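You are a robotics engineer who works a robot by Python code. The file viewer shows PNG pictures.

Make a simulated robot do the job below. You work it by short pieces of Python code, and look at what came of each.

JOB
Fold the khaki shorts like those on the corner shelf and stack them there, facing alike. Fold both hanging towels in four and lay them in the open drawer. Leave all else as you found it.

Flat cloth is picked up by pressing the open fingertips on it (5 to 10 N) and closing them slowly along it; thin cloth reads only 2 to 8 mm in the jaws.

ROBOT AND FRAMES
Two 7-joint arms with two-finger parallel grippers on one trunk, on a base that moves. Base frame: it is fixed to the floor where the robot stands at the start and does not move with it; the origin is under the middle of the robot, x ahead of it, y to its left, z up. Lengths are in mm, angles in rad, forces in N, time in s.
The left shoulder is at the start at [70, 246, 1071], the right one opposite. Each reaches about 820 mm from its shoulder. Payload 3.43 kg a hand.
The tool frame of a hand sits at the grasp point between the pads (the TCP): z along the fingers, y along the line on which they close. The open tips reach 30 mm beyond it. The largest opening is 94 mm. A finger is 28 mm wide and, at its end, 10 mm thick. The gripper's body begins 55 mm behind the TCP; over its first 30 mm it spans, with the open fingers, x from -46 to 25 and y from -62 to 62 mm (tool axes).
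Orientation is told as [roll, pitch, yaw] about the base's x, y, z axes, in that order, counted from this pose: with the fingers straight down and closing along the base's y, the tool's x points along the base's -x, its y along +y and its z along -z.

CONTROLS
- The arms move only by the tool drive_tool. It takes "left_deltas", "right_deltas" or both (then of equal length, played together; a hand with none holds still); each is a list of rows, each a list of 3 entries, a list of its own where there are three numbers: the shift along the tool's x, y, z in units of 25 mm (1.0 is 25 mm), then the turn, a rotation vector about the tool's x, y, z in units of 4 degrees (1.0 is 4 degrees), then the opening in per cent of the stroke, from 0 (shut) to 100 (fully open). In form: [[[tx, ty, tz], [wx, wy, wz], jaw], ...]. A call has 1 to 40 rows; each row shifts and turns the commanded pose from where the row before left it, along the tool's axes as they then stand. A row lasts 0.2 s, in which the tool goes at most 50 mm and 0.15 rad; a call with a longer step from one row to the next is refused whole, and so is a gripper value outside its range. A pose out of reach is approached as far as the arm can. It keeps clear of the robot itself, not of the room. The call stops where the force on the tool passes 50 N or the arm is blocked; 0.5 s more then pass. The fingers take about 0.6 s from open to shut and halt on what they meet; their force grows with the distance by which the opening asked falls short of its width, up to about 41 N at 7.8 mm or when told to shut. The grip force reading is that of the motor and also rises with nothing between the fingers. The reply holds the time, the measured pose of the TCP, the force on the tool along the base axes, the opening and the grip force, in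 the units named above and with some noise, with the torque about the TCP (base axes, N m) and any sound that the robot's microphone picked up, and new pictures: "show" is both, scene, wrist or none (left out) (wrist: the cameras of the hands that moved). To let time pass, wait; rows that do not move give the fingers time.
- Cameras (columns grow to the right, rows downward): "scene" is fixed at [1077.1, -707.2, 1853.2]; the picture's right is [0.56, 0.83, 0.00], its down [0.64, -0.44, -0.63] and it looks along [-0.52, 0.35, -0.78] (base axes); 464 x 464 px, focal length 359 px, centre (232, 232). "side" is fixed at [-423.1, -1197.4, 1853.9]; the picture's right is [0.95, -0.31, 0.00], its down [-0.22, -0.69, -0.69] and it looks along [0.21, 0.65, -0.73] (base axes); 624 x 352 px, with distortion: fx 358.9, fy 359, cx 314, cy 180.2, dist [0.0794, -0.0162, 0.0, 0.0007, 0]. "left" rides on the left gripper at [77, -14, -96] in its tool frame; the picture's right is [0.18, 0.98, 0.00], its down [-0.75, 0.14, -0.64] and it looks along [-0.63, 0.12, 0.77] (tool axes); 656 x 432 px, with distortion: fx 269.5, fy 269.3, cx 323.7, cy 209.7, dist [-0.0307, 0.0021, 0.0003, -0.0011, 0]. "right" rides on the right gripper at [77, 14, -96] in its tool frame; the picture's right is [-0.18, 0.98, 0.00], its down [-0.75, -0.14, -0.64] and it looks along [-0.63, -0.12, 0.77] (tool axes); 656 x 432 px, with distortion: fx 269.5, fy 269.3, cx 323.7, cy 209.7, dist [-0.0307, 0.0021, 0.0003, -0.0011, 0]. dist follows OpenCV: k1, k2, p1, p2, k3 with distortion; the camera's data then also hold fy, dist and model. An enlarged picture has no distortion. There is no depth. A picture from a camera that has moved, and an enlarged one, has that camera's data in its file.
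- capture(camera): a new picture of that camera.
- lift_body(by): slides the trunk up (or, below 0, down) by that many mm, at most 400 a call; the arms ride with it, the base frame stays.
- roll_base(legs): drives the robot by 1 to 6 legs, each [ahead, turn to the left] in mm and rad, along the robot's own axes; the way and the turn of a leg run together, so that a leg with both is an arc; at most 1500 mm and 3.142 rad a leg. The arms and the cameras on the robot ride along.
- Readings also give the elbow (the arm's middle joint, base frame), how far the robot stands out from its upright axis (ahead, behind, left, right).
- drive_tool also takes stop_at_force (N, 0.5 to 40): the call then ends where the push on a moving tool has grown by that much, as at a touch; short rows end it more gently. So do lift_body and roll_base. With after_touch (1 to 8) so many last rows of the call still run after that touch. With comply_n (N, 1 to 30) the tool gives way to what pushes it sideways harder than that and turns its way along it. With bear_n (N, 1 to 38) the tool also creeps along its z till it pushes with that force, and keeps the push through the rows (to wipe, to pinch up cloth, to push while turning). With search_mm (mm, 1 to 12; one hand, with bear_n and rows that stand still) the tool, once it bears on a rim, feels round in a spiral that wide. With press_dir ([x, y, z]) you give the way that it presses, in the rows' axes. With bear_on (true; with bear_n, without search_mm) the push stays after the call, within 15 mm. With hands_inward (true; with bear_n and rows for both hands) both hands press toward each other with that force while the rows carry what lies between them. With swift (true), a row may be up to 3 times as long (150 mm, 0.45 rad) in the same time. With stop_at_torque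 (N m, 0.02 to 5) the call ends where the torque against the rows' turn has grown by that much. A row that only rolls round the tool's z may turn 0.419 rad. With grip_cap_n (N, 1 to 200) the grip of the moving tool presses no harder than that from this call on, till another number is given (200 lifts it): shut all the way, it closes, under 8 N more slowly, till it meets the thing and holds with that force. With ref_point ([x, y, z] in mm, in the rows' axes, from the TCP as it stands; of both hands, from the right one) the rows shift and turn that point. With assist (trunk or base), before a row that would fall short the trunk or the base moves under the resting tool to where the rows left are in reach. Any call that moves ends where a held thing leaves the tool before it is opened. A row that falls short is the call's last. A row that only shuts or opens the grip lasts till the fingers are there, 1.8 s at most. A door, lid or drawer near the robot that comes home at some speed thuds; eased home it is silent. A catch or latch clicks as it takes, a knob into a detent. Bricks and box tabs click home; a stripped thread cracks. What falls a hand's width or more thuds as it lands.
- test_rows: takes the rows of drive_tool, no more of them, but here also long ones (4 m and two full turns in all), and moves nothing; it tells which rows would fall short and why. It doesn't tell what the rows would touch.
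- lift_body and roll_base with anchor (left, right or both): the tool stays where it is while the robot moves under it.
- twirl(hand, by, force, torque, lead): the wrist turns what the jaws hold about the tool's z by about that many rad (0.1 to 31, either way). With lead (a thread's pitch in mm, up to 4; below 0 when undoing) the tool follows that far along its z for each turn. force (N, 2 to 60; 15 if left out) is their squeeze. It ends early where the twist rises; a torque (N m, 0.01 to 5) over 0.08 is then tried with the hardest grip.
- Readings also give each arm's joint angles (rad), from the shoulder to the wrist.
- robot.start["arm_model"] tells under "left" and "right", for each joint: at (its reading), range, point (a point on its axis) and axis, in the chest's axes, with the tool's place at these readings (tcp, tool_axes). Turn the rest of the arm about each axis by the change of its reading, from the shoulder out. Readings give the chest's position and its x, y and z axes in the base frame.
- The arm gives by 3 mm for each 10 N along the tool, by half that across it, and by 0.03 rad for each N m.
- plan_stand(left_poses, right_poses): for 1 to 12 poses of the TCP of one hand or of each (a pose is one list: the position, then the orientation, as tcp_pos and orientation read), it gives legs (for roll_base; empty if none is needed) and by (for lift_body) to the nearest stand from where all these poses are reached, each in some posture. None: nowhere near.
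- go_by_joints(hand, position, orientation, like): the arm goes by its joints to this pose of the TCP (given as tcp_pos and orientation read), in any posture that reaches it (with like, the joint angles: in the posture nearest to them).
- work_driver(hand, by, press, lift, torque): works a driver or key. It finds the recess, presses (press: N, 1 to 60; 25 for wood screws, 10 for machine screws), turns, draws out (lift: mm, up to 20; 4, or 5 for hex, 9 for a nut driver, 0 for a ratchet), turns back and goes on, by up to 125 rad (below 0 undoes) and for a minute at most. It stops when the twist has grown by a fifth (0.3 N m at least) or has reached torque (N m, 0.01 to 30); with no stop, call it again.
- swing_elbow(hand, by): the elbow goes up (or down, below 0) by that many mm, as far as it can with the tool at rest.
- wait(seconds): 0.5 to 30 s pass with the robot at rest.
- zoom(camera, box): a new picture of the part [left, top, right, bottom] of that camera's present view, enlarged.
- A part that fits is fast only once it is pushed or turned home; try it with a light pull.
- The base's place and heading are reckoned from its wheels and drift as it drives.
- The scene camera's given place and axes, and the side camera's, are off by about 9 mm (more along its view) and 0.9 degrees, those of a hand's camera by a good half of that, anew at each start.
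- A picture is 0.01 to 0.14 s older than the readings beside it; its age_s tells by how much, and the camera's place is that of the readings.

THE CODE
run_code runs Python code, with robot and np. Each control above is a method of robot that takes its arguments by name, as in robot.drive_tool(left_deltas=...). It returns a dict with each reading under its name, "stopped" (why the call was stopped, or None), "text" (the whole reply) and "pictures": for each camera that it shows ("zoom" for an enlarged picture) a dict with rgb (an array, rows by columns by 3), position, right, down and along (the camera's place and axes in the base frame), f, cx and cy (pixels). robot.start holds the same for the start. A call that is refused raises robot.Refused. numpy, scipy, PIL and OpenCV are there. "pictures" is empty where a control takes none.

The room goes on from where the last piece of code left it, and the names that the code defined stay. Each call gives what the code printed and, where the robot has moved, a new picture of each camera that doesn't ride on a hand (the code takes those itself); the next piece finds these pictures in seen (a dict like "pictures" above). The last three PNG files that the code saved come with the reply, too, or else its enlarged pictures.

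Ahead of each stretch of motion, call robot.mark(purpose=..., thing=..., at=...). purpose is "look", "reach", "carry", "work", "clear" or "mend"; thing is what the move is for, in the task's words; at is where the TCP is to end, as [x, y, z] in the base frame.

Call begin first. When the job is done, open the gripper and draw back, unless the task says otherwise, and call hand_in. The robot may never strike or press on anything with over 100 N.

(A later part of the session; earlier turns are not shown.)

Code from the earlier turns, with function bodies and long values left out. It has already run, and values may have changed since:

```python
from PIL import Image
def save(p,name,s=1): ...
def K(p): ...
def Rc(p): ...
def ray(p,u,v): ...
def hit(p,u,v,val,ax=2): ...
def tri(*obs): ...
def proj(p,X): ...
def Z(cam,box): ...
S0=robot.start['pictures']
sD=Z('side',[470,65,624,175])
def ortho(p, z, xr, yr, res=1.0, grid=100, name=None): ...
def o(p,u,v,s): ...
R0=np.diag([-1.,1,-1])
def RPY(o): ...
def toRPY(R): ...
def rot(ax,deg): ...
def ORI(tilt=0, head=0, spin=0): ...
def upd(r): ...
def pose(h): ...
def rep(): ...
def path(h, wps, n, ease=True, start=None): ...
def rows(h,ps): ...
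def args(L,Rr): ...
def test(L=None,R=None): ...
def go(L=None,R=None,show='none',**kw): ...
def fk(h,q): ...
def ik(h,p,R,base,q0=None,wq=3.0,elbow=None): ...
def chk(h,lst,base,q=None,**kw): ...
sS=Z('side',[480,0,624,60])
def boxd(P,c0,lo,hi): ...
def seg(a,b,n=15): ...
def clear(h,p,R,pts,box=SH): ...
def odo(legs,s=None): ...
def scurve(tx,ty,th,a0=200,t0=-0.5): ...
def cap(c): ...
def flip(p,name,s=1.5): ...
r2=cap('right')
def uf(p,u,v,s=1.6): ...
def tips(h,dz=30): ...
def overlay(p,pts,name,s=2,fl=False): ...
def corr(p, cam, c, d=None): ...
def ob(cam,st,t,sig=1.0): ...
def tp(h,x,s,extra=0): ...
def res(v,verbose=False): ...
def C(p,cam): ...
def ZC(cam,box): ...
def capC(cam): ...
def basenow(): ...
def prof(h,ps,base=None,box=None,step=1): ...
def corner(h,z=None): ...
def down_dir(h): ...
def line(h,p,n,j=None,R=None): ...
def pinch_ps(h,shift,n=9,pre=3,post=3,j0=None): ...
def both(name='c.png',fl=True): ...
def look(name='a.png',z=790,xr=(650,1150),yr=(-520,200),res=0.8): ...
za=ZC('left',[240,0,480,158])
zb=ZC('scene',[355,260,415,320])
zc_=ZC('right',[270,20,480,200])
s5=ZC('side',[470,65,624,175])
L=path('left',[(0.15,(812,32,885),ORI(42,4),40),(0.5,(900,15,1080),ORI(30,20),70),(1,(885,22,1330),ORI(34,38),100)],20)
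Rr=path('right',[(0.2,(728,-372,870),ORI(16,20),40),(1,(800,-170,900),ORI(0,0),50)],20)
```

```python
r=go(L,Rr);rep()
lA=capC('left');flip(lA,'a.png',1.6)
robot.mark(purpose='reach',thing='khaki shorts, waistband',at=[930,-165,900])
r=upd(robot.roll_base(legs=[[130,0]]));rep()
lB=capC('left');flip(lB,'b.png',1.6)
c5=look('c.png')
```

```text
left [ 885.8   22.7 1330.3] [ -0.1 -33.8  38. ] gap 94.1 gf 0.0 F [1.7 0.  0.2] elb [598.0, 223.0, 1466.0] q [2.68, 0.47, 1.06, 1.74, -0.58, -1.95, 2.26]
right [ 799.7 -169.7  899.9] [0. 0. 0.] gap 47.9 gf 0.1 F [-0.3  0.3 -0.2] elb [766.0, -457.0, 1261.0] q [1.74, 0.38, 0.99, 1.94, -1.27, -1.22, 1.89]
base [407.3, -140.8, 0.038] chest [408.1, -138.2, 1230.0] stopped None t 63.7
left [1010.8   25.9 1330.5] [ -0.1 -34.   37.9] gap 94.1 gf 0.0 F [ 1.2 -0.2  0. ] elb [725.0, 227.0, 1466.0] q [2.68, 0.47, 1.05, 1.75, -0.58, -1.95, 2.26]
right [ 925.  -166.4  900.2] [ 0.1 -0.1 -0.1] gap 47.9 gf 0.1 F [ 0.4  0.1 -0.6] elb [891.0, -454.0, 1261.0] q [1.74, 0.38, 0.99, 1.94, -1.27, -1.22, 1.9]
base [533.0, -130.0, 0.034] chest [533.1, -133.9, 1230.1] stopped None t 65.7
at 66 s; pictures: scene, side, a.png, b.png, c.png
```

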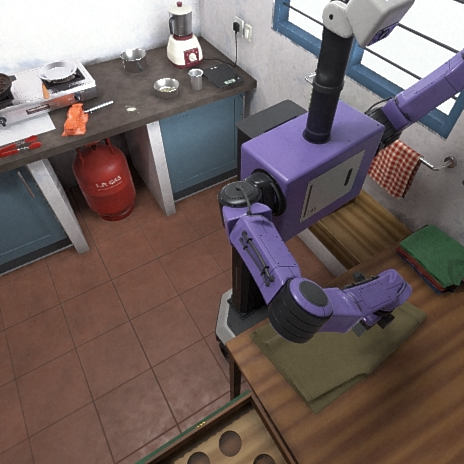

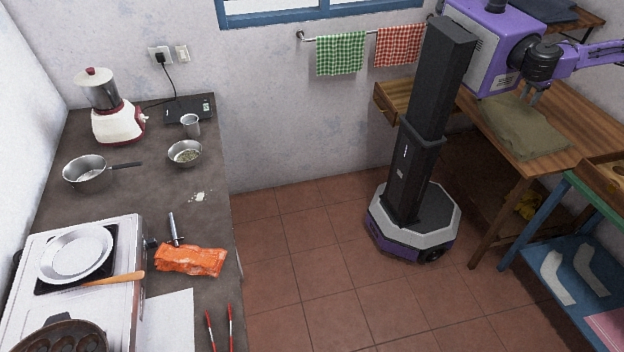

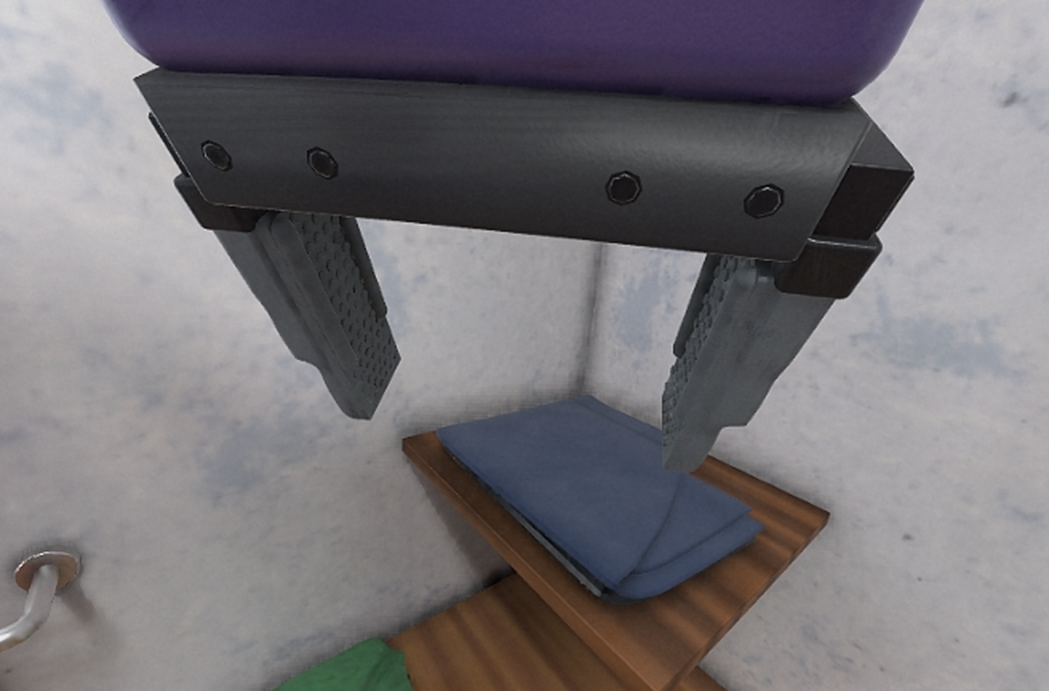

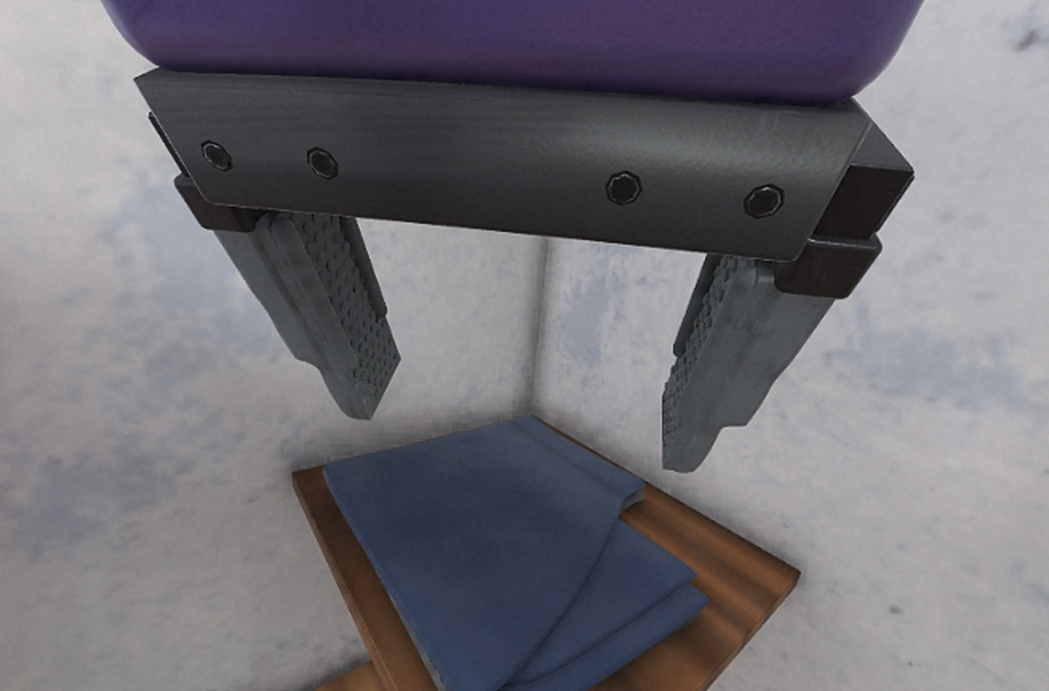

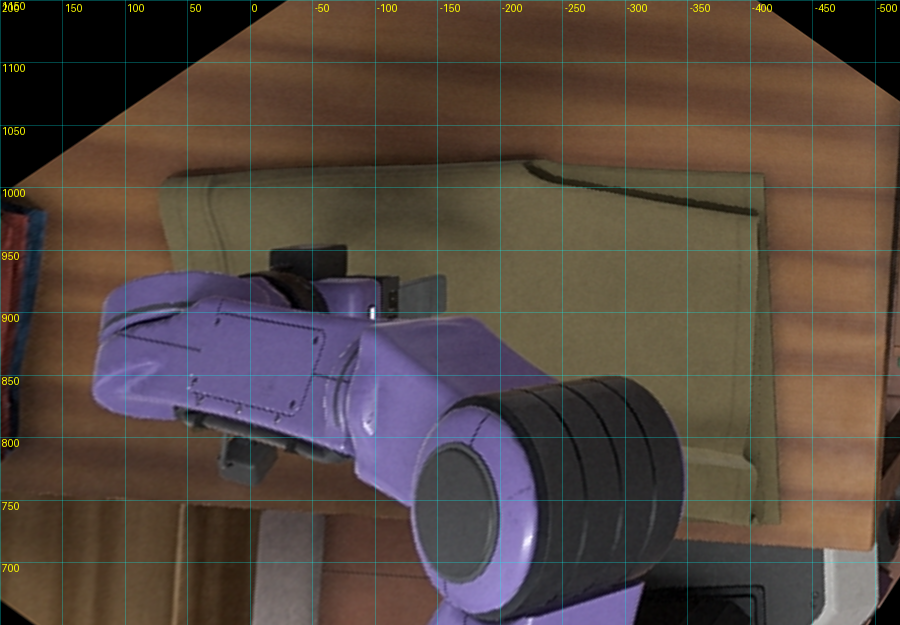

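```python
sSc=C(sS,'side')
print('shelf FL top',tri(uf(lA,403,439),uf(lB,293,473),o(sSc,75,14,1.5)))
print('shelf BR top',tri(uf(lA,829,513),uf(lB,800,572),o(sSc,818,183,1.5)))
print('shelf FR top',hit(*o(sSc,402,241,1.5),1098),hit(*uf(lA,668,688),1098))
print('blue fold right',tri(uf(lA,612,587),o(sSc,390,157,1.5),uf(lB,497,690)))
print('blue fold left',tri(uf(lA,436,432),uf(lB,324,465)))
print('blue waist left',tri(uf(lA,588,395),uf(lB,531,414)))
print('blue waist right',tri(uf(lB,645,482),o(sSc,632,66,1.5)))
print('blue hem upper',tri(uf(lA,751,510),uf(lB,696,574),o(sSc,648,140,1.5)))
print('blue hem lower',tri(uf(lA,764,529),uf(lB,709,600),o(sSc,652,159,1.5)))
a=ortho(lB,1143,(950,1420),(-60,450),0.9,grid=50);b=ortho(lA,1143,(950,1420),(-60,450),0.9,grid=50)
im=Image.new('RGB',(a.width*2,a.height));im.paste(a,(0,0));im.paste(b,(a.width,0));im.save('a.png')
rB=capC('right');flip(rB,'b.png',1.6)
```

```text
shelf FL top (array([1031.6,  365.9, 1106.2]), [1.5, 1.4, 1.0])
shelf BR top (array([1342.1,  -16.3, 1095.9]), [1.6, 2.1, 1.8])
shelf FR top [1018.5    4.1 1098. ] [1021.3    2.7 1098. ]
blue fold right (array([1047.6,   64.4, 1120. ]), [6.9, 3.4, 5.0])
blue fold left (array([1051.2,  327.3, 1127.4]), [0.5, 0.5])
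blue waist left (array([1320.5,  320.2, 1121.4]), [0.2, 0.2])
blue waist right (array([1310.5,  130.5, 1121.6]), [1.8, 1.8])
blue hem upper (array([1231.5,   34.2, 1119.7]), [1.4, 1.4, 2.3])
blue hem lower (array([1219.2,   16.4, 1115.6]), [1.8, 1.2, 3.0])
at 66 s; pictures: a.png, b.png
```

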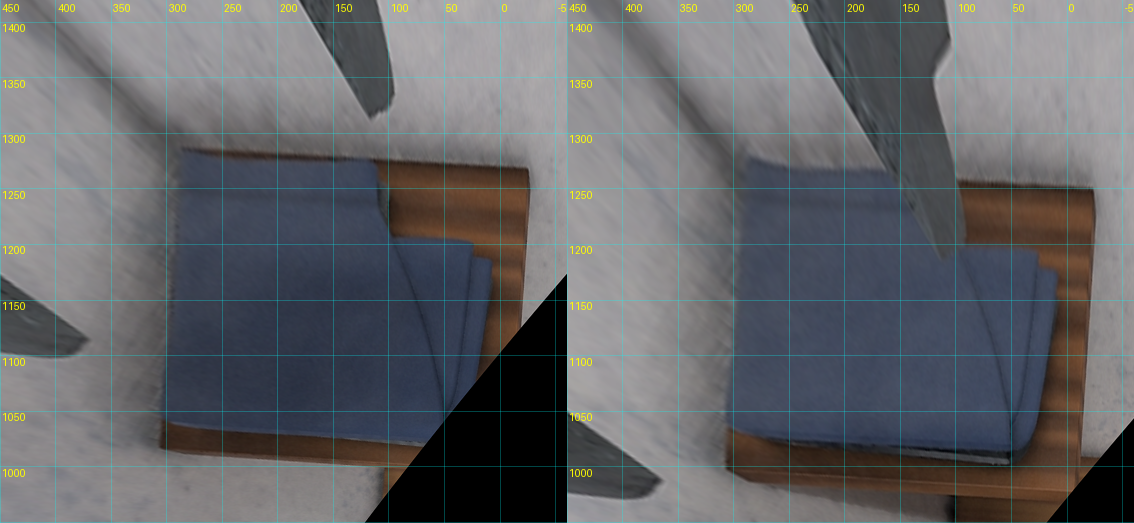

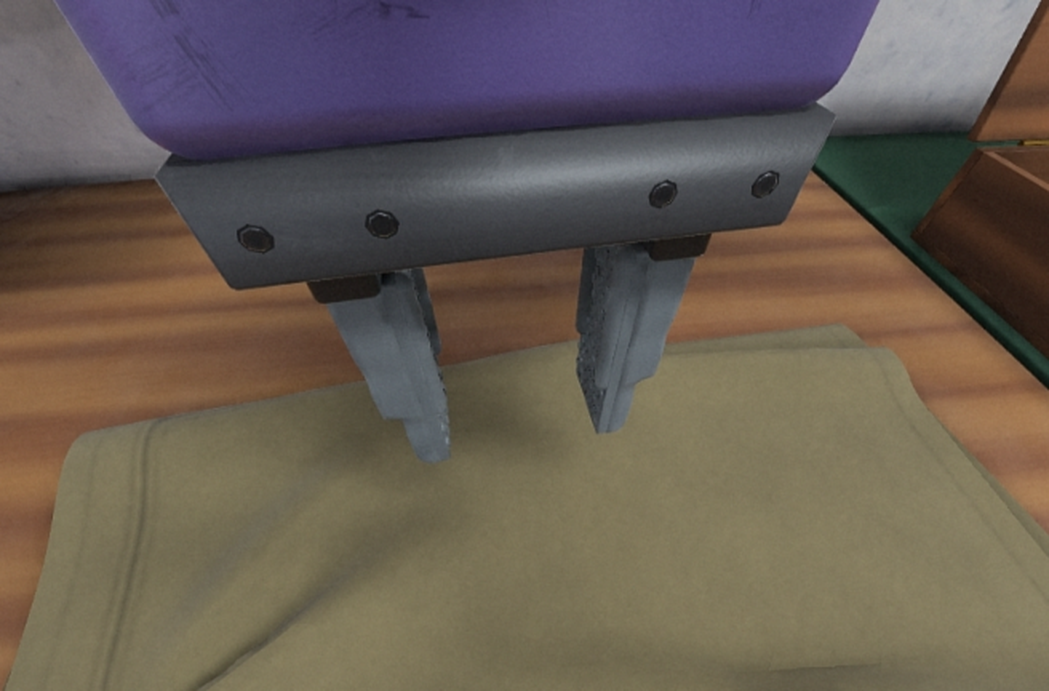

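```python
print('waist far corner: right cam',hit(*uf(rB,76,437),797),'hem corners',hit(*uf(rB,846,326),786),hit(*uf(rB,891,350),792))
print('box corner',tri((C(S0['scene'],'scene'),250,392),o(C(sD,'side'),705,472,1.6)), tri(uf(r2,881,443),o(C(sD,'side'),930,425,1.6)))
def ORR(roll,yaw=0,tilt=0): return rot('z',yaw)@rot('x',roll)@rot('y',-tilt)@R0
robot.mark(purpose='reach',thing='khaki shorts, waistband',at=[918,44,815])
Rr=path('right',[(0.7,(920,20,872),ORR(-4,3),56),(1,(918,44,848),ORR(-5,3.5),56)],10)
prof('right',Rr,step=3);test(None,Rr)
r=go(None,Rr);rep()
r6=capC('right')
def tipsz(h,z=None):
    out=tips(h,29.5)
    if z is not None:
        for q in out:q[2]=z
    return out
overlay(r6,tipsz('right')+tipsz('right',788),'a.png',1.6,True)
ortho(r6,789,(800,1060),(-80,160),0.4,grid=20,name='b.png');
```

```text
waist far corner: right cam [998.9  65.8 797. ] hem corners [1002.4 -405.8  786. ] [ 973.6 -414.   792. ]
box corner (array([ 878.9, -531.9,  864.1]), [0.7, 0.7]) (array([1100.5, -540.7,  859.3]), [3.1, 3.1])
   [ 925. -150.  900.] err 0.0 [1.73, 0.33, 1.01, 1.9, -1.25, -1.23, 1.91] [ 895. -438. 1259.] [130.7 113.7 123.7 298.8]
   [922. -41. 889.] err 0.0 [1.63, -0.04, 1.08, 1.56, -1.13, -1.32, 1.94] [ 899. -331. 1234.] [ 55.1  38.1  48.1 191.3]
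   [920.  25. 869.] err 0.0 [1.52, -0.29, 1.09, 1.23, -1.06, -1.41, 1.88] [ 877. -262. 1203.] [ 52.6  38.   48.  134.8]
   [918.  44. 848.] err 0.0 [1.42, -0.37, 1.09, 1.07, -1.09, -1.44, 1.84] [ 862. -240. 1178.] [ 58.5  47.1  57.1 124. ]
right_deltas max step 40.4 mm 0.9 deg
every row is in reach
left [1012.2   26.  1330. ] [  0.  -34.   37.9] gap 94.1 gf 0.1 F [ 1.4 -0.1 -0.3] elb [725.0, 227.0, 1466.0] q [2.68, 0.47, 1.05, 1.75, -0.58, -1.95, 2.26]
right [918.7  43.7 847.7] [-4.9  0.1  3.2] gap 50.8 gf 0.1 F [ 0.1  0.5 -0.5] elb [863.0, -240.0, 1178.0] q [1.42, -0.37, 1.09, 1.07, -1.09, -1.44, 1.85]
base [533.0, -130.0, 0.034] chest [534.4, -133.8, 1230.7] stopped None t 68.2
at 68 s; pictures: scene, side, a.png, b.png
```

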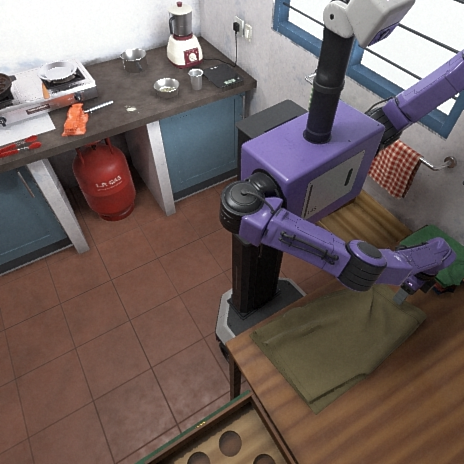

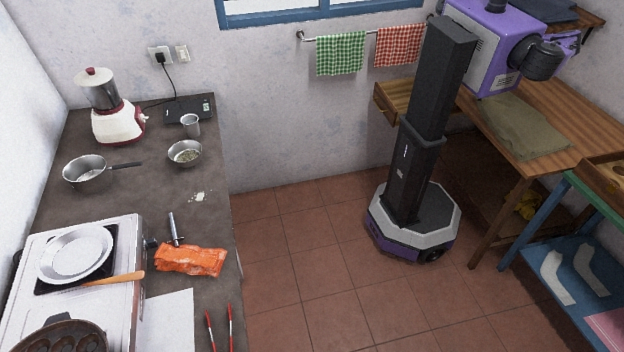

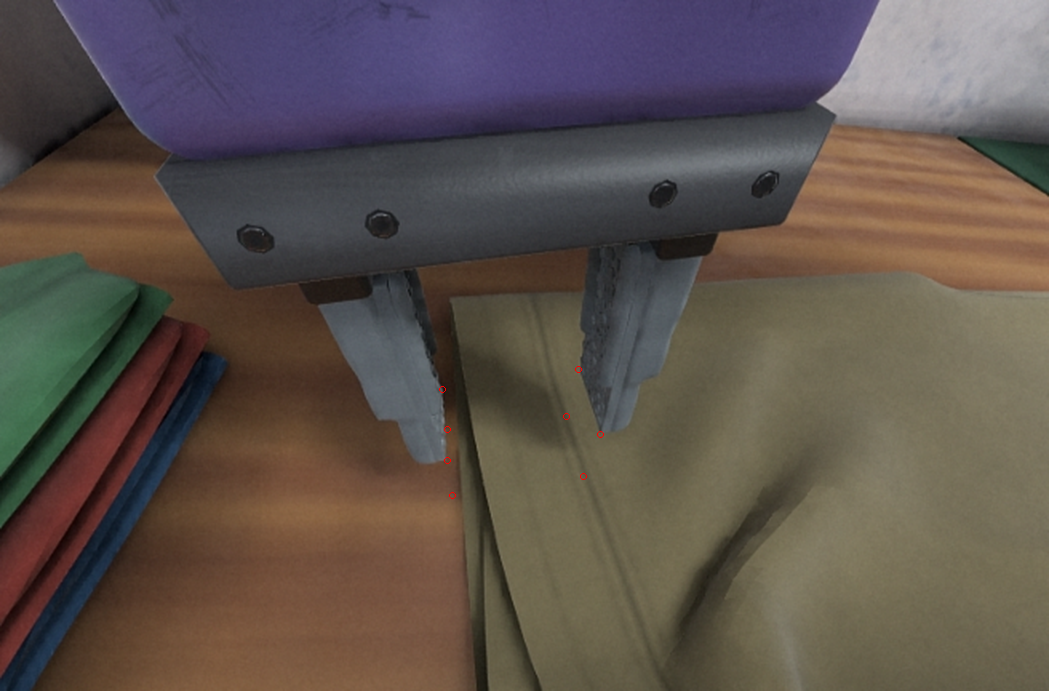

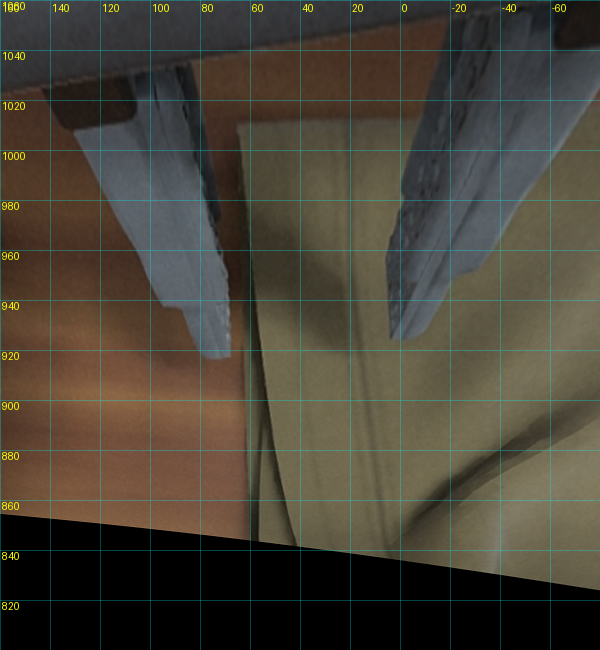

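```python
r=go(R=line('right',(918,43.5,810),9,R=ORR(-5,3.5)),stop_at_force=5);rep()
robot.mark(purpose='work',thing='khaki shorts, pinch waistband',at=[919,29,815])
r=go(R=pinch_ps('right',(1,-14,0),n=8),bear_n=8,press_dir=down_dir('right'));rep()
r6=capC('right');flip(r6,'a.png',1.6)
save(ZC('scene',[365,265,445,345]),'b.png',2)
```

```text
STOPPED: stopped in row 9 (right hand): the force on the tool changed by as much as was asked; the commanded pose now lies on the row's line, as far along as the tool got
left [1012.4   26.4 1329.7] [  0.  -33.9  37.9] gap 94.1 gf 0.1 F [ 1.9  0.7 -0.1] elb [725.0, 227.0, 1466.0] q [2.68, 0.47, 1.05, 1.75, -0.58, -1.95, 2.26]
right [918.   44.  813.6] [-5.2  0.   3.8] gap 53.8 gf 0.5 F [ 0.2 -0.5  2.4] elb [852.0, -235.0, 1148.0] q [1.3, -0.39, 1.09, 0.97, -1.18, -1.43, 1.81]
base [533.0, -130.0, 0.034] chest [534.5, -133.4, 1230.0] stopped stopped in row 9 (right hand): the force on the tool changed by as much as was asked; the commanded pose now lies on the row's line, as far along as the tool got t 70.8
left [1010.9   26.2 1330.4] [ -0.1 -34.   37.9] gap 94.1 gf 0.0 F [1.5 0.1 0.1] elb [725.0, 227.0, 1466.0] q [2.68, 0.47, 1.05, 1.75, -0.58, -1.95, 2.26]
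right [917.9  31.3 817.9] [-5.1 -0.2  3.9] gap 8.9 gf 34.2 F [-0.2  3.2 10.2] elb [862.0, -248.0, 1157.0] q [1.34, -0.34, 1.08, 1.06, -1.18, -1.41, 1.83]
base [533.0, -130.0, 0.034] chest [533.2, -133.6, 1230.1] stopped None t 74.0
at 74 s; pictures: scene, side, a.png, b.png
```

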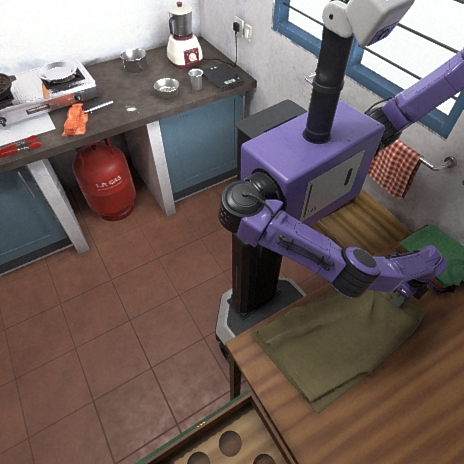

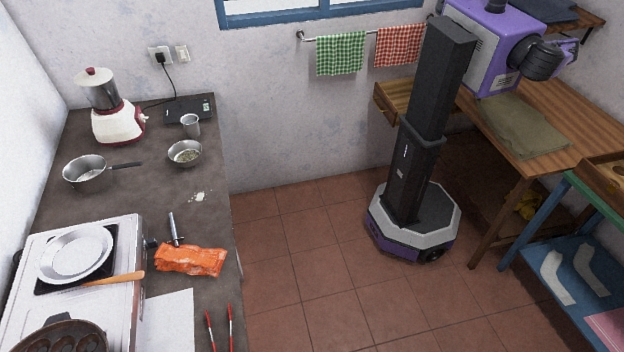

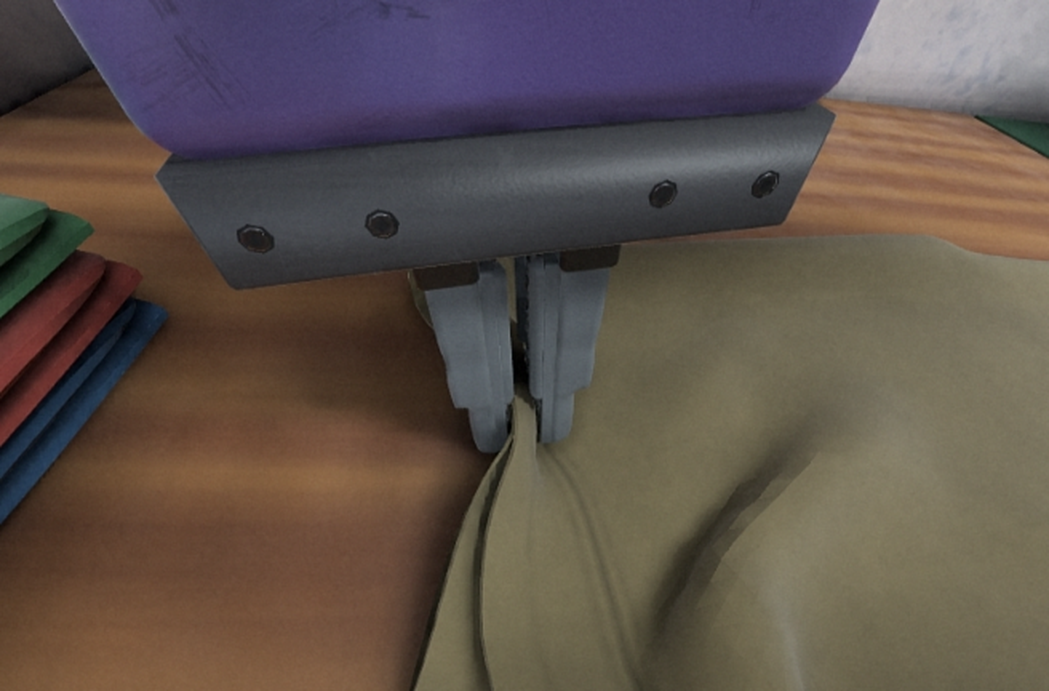

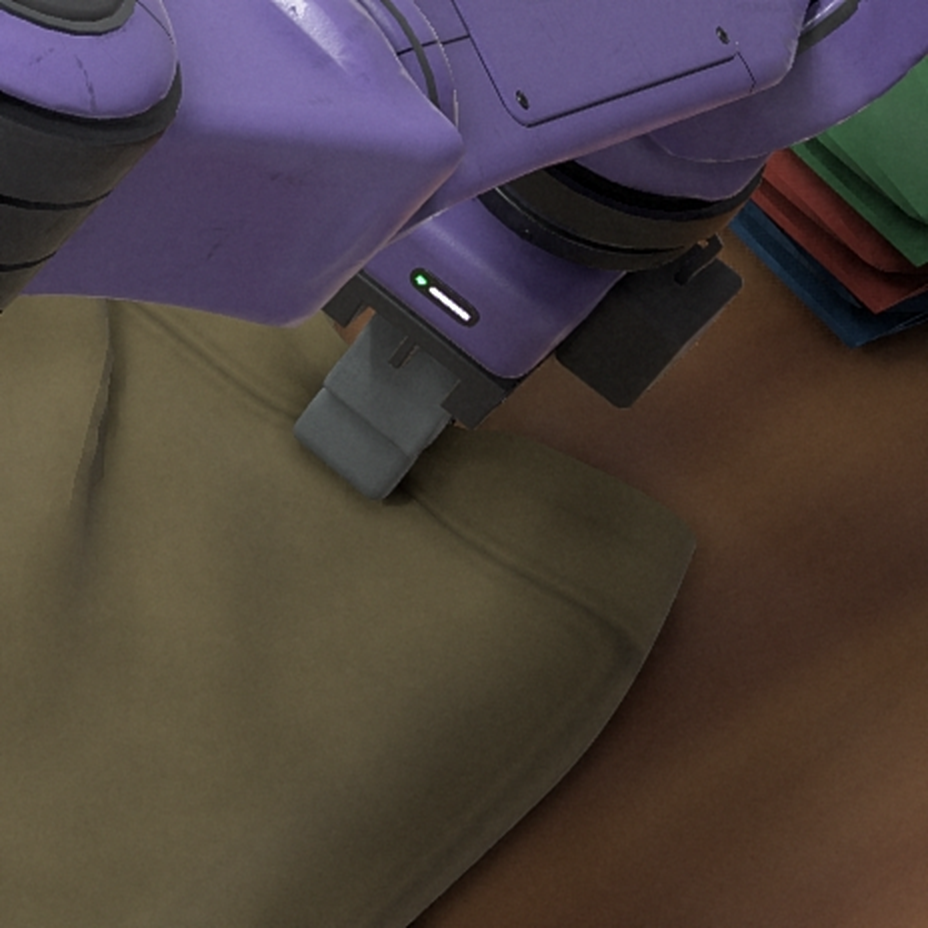

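```python
robot.mark(purpose='work',thing='khaki shorts, fold waist over to the hems',at=[925,-110,975])
Rr=path('right',[(0.3,(917,12,868),ORR(-8,3.5),0),(1,(922,-110,975),ORR(-5,3.5),0)],10)
test(None,Rr);r=go(None,Rr);rep()
r6=capC('right');flip(r6,'a.png',1.6)
save(ZC('scene',[270,240,450,420]),'b.png',2);save(ZC('side',[460,60,600,170]),'c.png',1.6)
```

```text
right_deltas max step 31.5 mm 1.2 deg
every row is in reach
left [1012.3   26.6 1329.9] [  0.  -33.9  37.9] gap 94.1 gf 0.1 F [ 1.5 -0.2  0. ] elb [725.0, 227.0, 1466.0] q [2.68, 0.47, 1.05, 1.75, -0.58, -1.95, 2.26]
right [ 922.1 -111.   971.4] [-5.   0.   3.3] gap 6.6 gf 24.0 F [-0.2  0.1 -1.2] elb [897.0, -408.0, 1280.0] q [1.78, 0.23, 1.19, 1.85, -1.01, -1.52, 1.98]
base [533.0, -130.0, 0.034] chest [534.5, -133.3, 1230.1] stopped None t 76.6
at 78 s; pictures: scene, side, a.png, b.png, c.png
```

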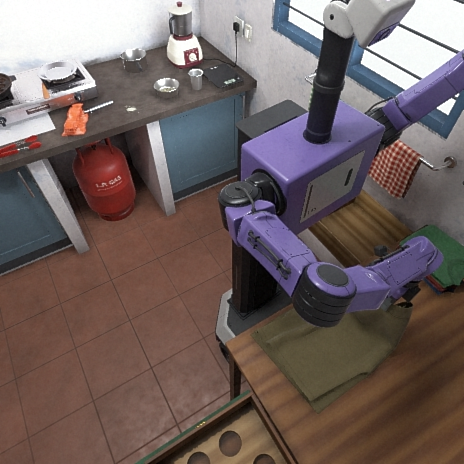

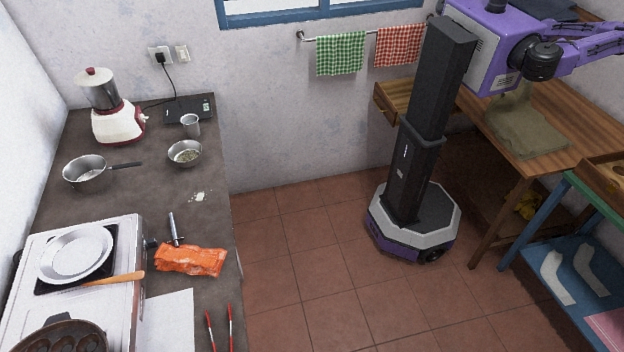

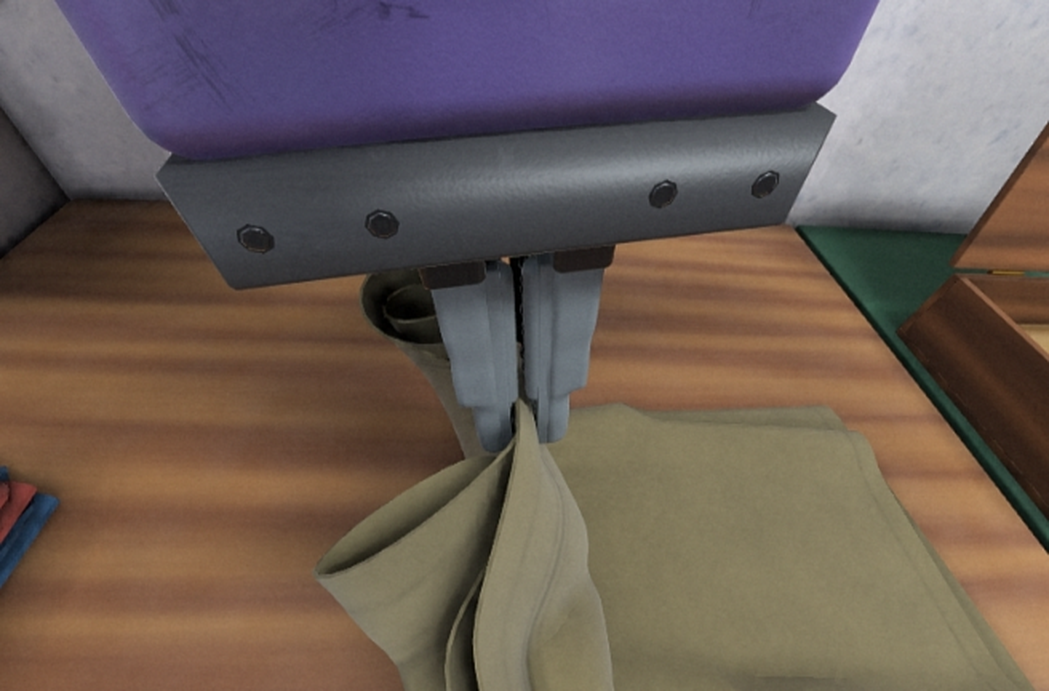

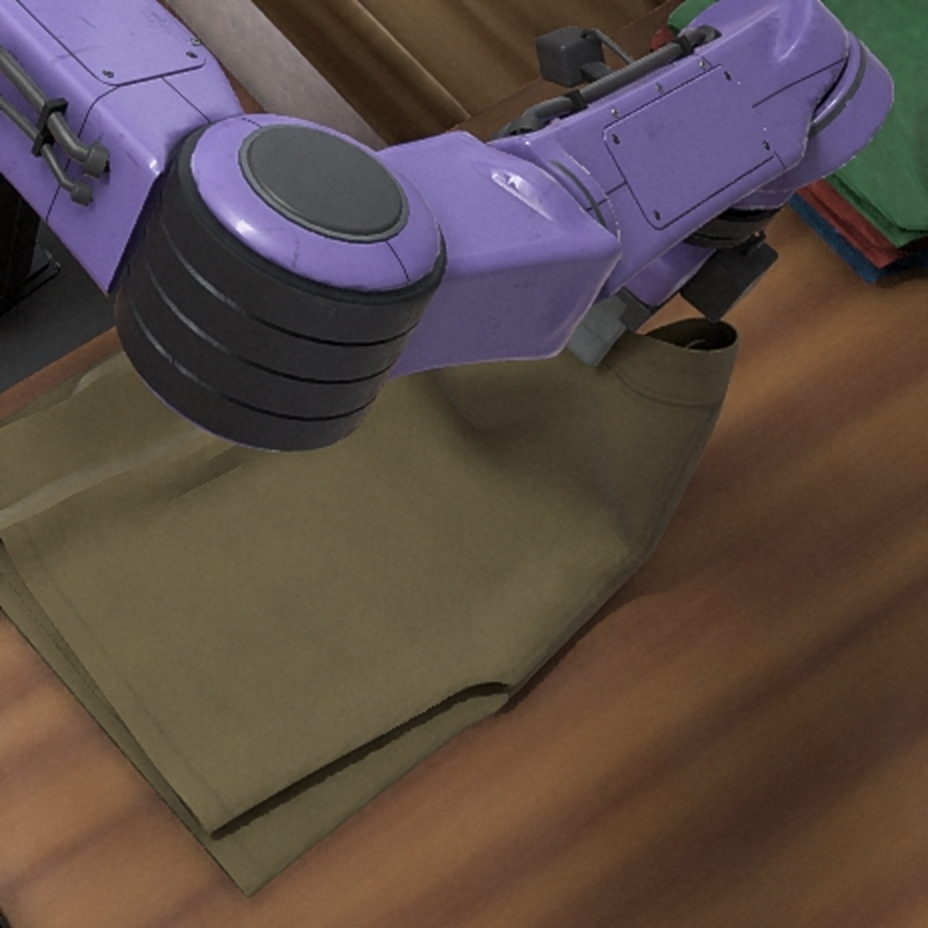

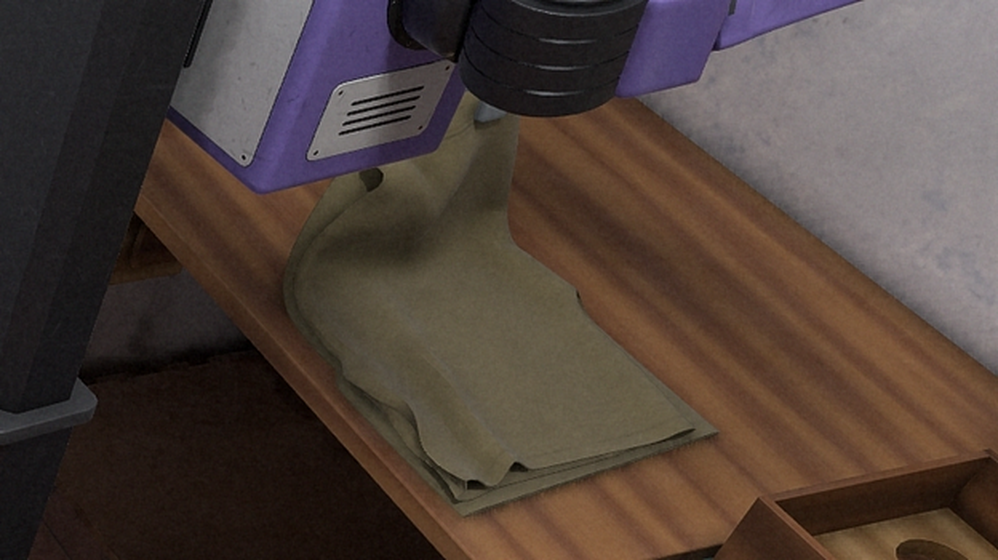

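```python
robot.mark(purpose='work',thing='khaki shorts, fold waist over to the hems',at=[942,-432,852])
Rr=path('right',[(0.35,(930,-225,1000),ORR(8,3.5),0),(0.72,(938,-355,935),ORR(20,3.5),0),(1,(942,-432,856),ORR(26,3.5),0)],16)
test(None,Rr);r=go(None,Rr);rep()
r6=capC('right');flip(r6,'a.png',1.6)
c5=ZC('scene',[230,260,430,440]);save(c5,'b.png',2);s5=ZC('side',[470,80,610,190]);save(s5,'c.png',1.6)
```

```text
right_deltas max step 30.7 mm 2.7 deg
every row is in reach
left [1012.2   25.8 1330. ] [  0.  -34.   37.9] gap 94.1 gf 0.0 F [1.4 0.  0. ] elb [725.0, 227.0, 1466.0] q [2.68, 0.47, 1.05, 1.75, -0.58, -1.95, 2.26]
right [ 942.3 -432.9  855.9] [25.9 -0.1  3.7] gap 6.3 gf 23.2 F [-1.5  0.6 -0.8] elb [701.0, -654.0, 1208.0] q [1.47, 1.38, 1.08, 1.89, -1.02, -0.98, 0.49]
base [533.0, -130.0, 0.034] chest [534.4, -134.0, 1230.7] stopped None t 81.7
at 83 s; pictures: scene, side, a.png, b.png, c.png
```

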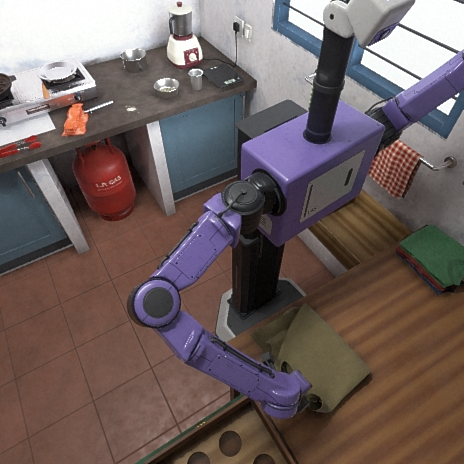

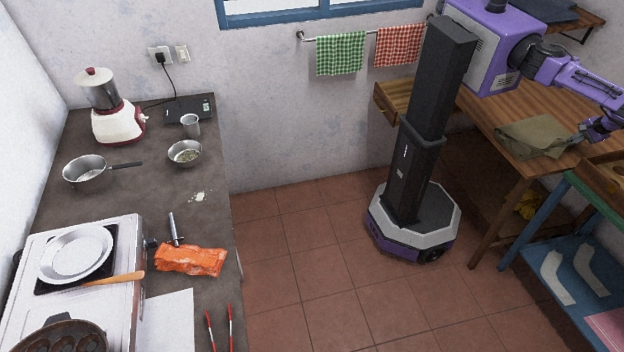

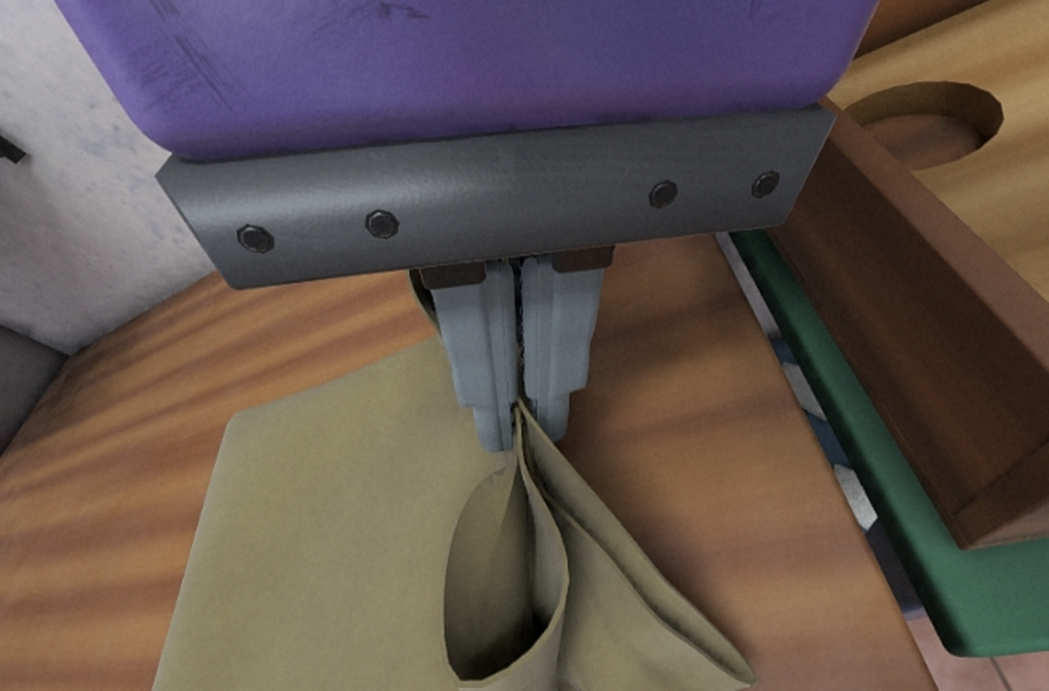

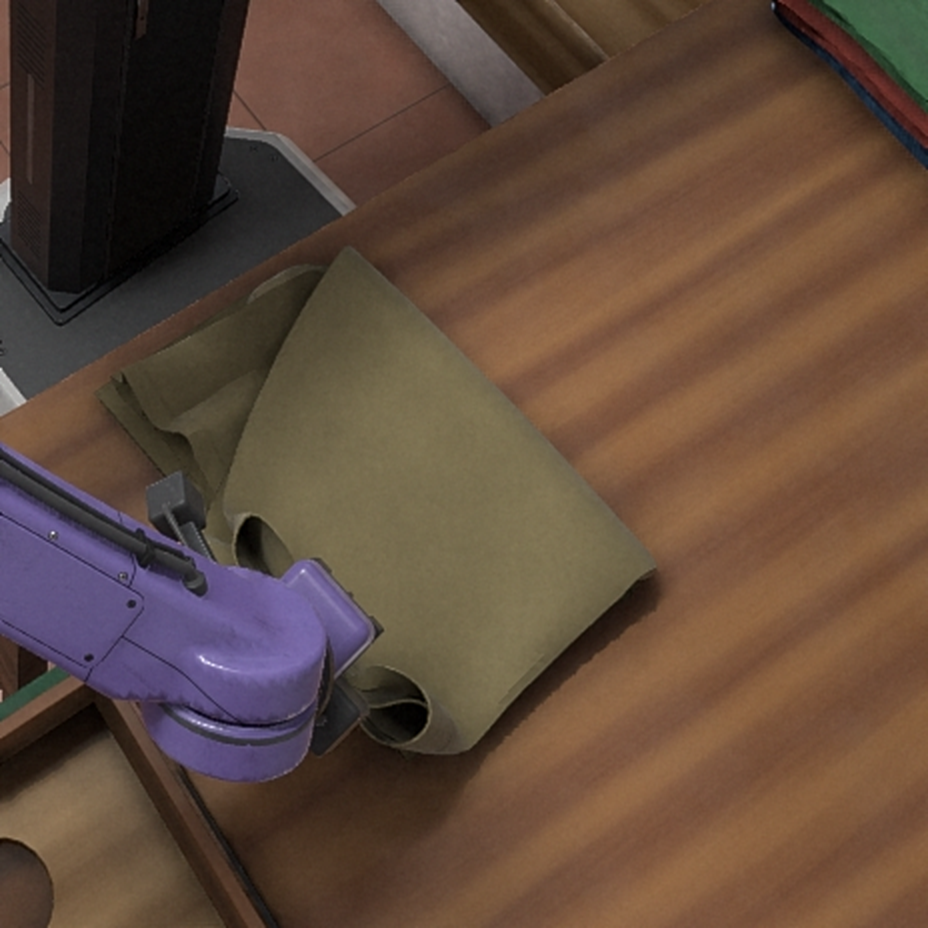

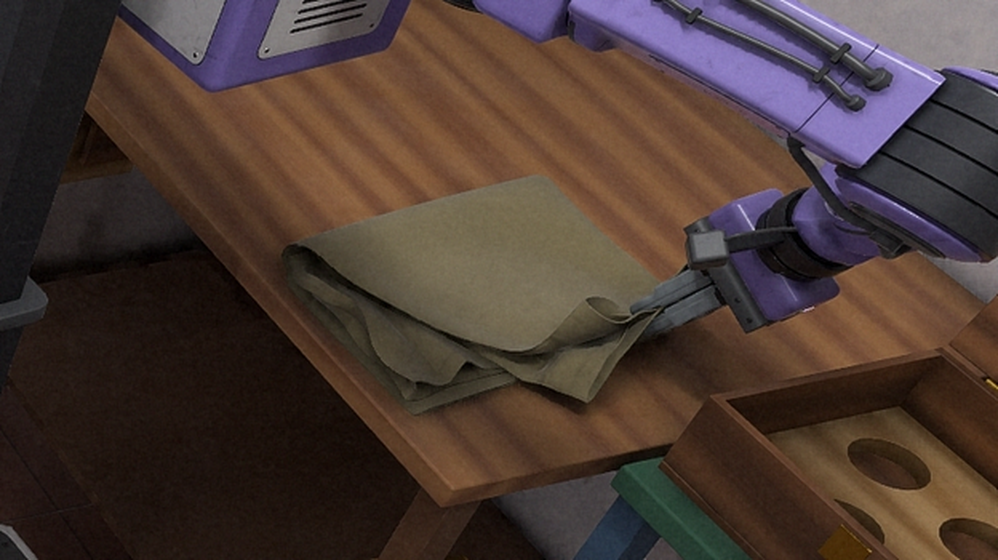

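```python
print('far',tri(o(c5,655,570,2),o(s5,540,176,1.6)),'near',tri(o(c5,348,247,2),o(s5,286,247,1.6)),'hem',tri(o(c5,98,396,2),o(s5,413,412,1.6)),'waist low corner',hit(*o(s5,586,403,1.6),786))
ortho(c5,805,(680,1120),(-520,-100),0.5,grid=20,name='a.png');
```

```text
far (array([1023.7, -218.4,  814.4]), [0.4, 0.4]) near (array([ 754.7, -217. ,  801.6]), [0.0, 0.0]) hem (array([ 735. , -416.2,  785.8]), [0.9, 0.9]) waist low corner [ 876.9 -452.4  786. ]
at 83 s; pictures: a.png
```

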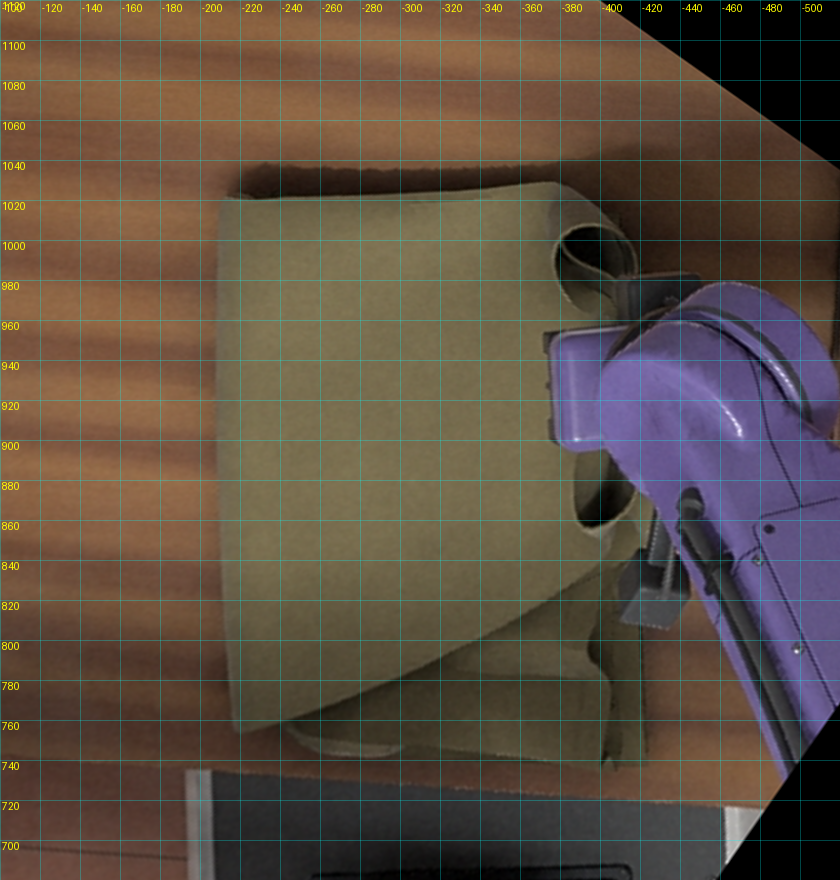

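```python
robot.mark(purpose='clear',thing='khaki shorts, waistband',at=[930,-440,915])
Rr=path('right',[(0.5,(942,-450,848),ORR(16,3.5),42),(1,(930,-445,920),ORR(10,2),55)],8)
r=go(None,Rr);rep()
c5=ZC('scene',[230,260,430,440]);save(c5,'b.png',2);s5=ZC('side',[470,80,610,190]);save(s5,'c.png',1.6)
L=path('left',[(0.3,(1000,-105,1265),ORR(-2,22,22),90),(0.7,(972,-225,1030),ORR(-5,5,5),75),(1,(967,-238,872),ORR(-6,0),68)],20)
Rr=path('right',[(0.35,(840,-350,915),ORR(0,0),62),(0.7,(797,-250,890),ORR(-6,0),68),(1,(795,-238,872),ORR(-6,0),68)],20)
prof('left',L,step=3);prof('right',Rr,step=4);test(L,Rr);
```

```text
left [1012.    25.8 1330. ] [  0.  -34.   37.9] gap 94.1 gf 0.1 F [ 1.8 -0.5 -0.1] elb [725.0, 227.0, 1465.0] q [2.69, 0.47, 1.06, 1.75, -0.58, -1.95, 2.26]
right [ 930.3 -445.   920.4] [10.1  0.2  1.7] gap 50.8 gf 0.1 F [-0.3 -0.6 -0.3] elb [674.0, -662.0, 1220.0] q [1.64, 1.48, 1.12, 2.13, -1.24, -1.35, 1.01]
base [533.0, -130.0, 0.034] chest [534.2, -134.0, 1229.1] stopped None t 84.7
   [1011.   17. 1329.] err 0.0 [2.67, 0.45, 1.07, 1.73, -0.57, -1.95, 2.25] [ 727.  223. 1465.] [297.1 280.1 163.9 336.1]
   [1006.  -51. 1304.] err 0.0 [2.58, 0.35, 1.16, 1.68, -0.54, -1.86, 2.19] [ 753.  194. 1460.] [290.8 275.1 153.  316.8]
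   [ 998. -117. 1254.] err 0.0 [2.44, 0.26, 1.24, 1.66, -0.58, -1.73, 2.12] [ 787.  168. 1442.] [261.9 252.3 141.7 278.5]
   [ 985. -179. 1159.] err 0.0 [2.23, 0.13, 1.25, 1.65, -0.7, -1.54, 2.05] [ 830.  132. 1401.] [201.3 207.8 141.3 209.5]
   [ 973. -222. 1048.] err 0.0 [1.98, 0.01, 1.2, 1.59, -0.87, -1.35, 1.93] [ 866.  100. 1336.] [126.1 170.8 169.8 122. ]
   [ 969. -234.  956.] err 0.0 [1.78, -0.05, 1.12, 1.5, -1.01, -1.23, 1.82] [ 881.   83. 1277.] [ 71.3 162.  172.   59.1]
   [ 967. -238.  881.] err 0.0 [1.6, -0.1, 1.06, 1.36, -1.09, -1.14, 1.7] [ 883.   68. 1224.] [ 45.9 162.4 172.4  28.9]
   [ 924. -440.  920.] err 0.0 [1.64, 1.49, 1.12, 2.16, -1.26, -1.35, 1.04] [ 673. -662. 1220.] [435.6 418.6 417.1 604.2]
   [ 867. -386.  918.] err 0.0 [1.61, 1.44, 1.07, 2.4, -1.47, -1.43, 1.44] [ 687. -659. 1218.] [380.6 363.6 370.9 578.9]
   [ 824. -319.  910.] err 4.7 [1.56, 1.12, 1.05, 2.48, -1.56, -1.54, 1.91] [ 769. -622. 1213.] [319.8 302.8 312.8 506.6]
   [ 798. -253.  892.] err 0.0 [1.49, 0.74, 1.06, 2.43, -1.55, -1.62, 2.29] [ 847. -547. 1197.] [276.4 259.4 269.4 414.2]
   [ 795. -240.  878.] err 0.0 [1.45, 0.66, 1.06, 2.38, -1.57, -1.61, 2.33] [ 858. -528. 1186.] [267.3 250.3 260.3 394.7]
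left_deltas max step 42.2 mm 3.8 deg
right_deltas max step 22.3 mm 1.6 deg
every row is in reach
at 85 s; pictures: scene, side, b.png, c.png
```

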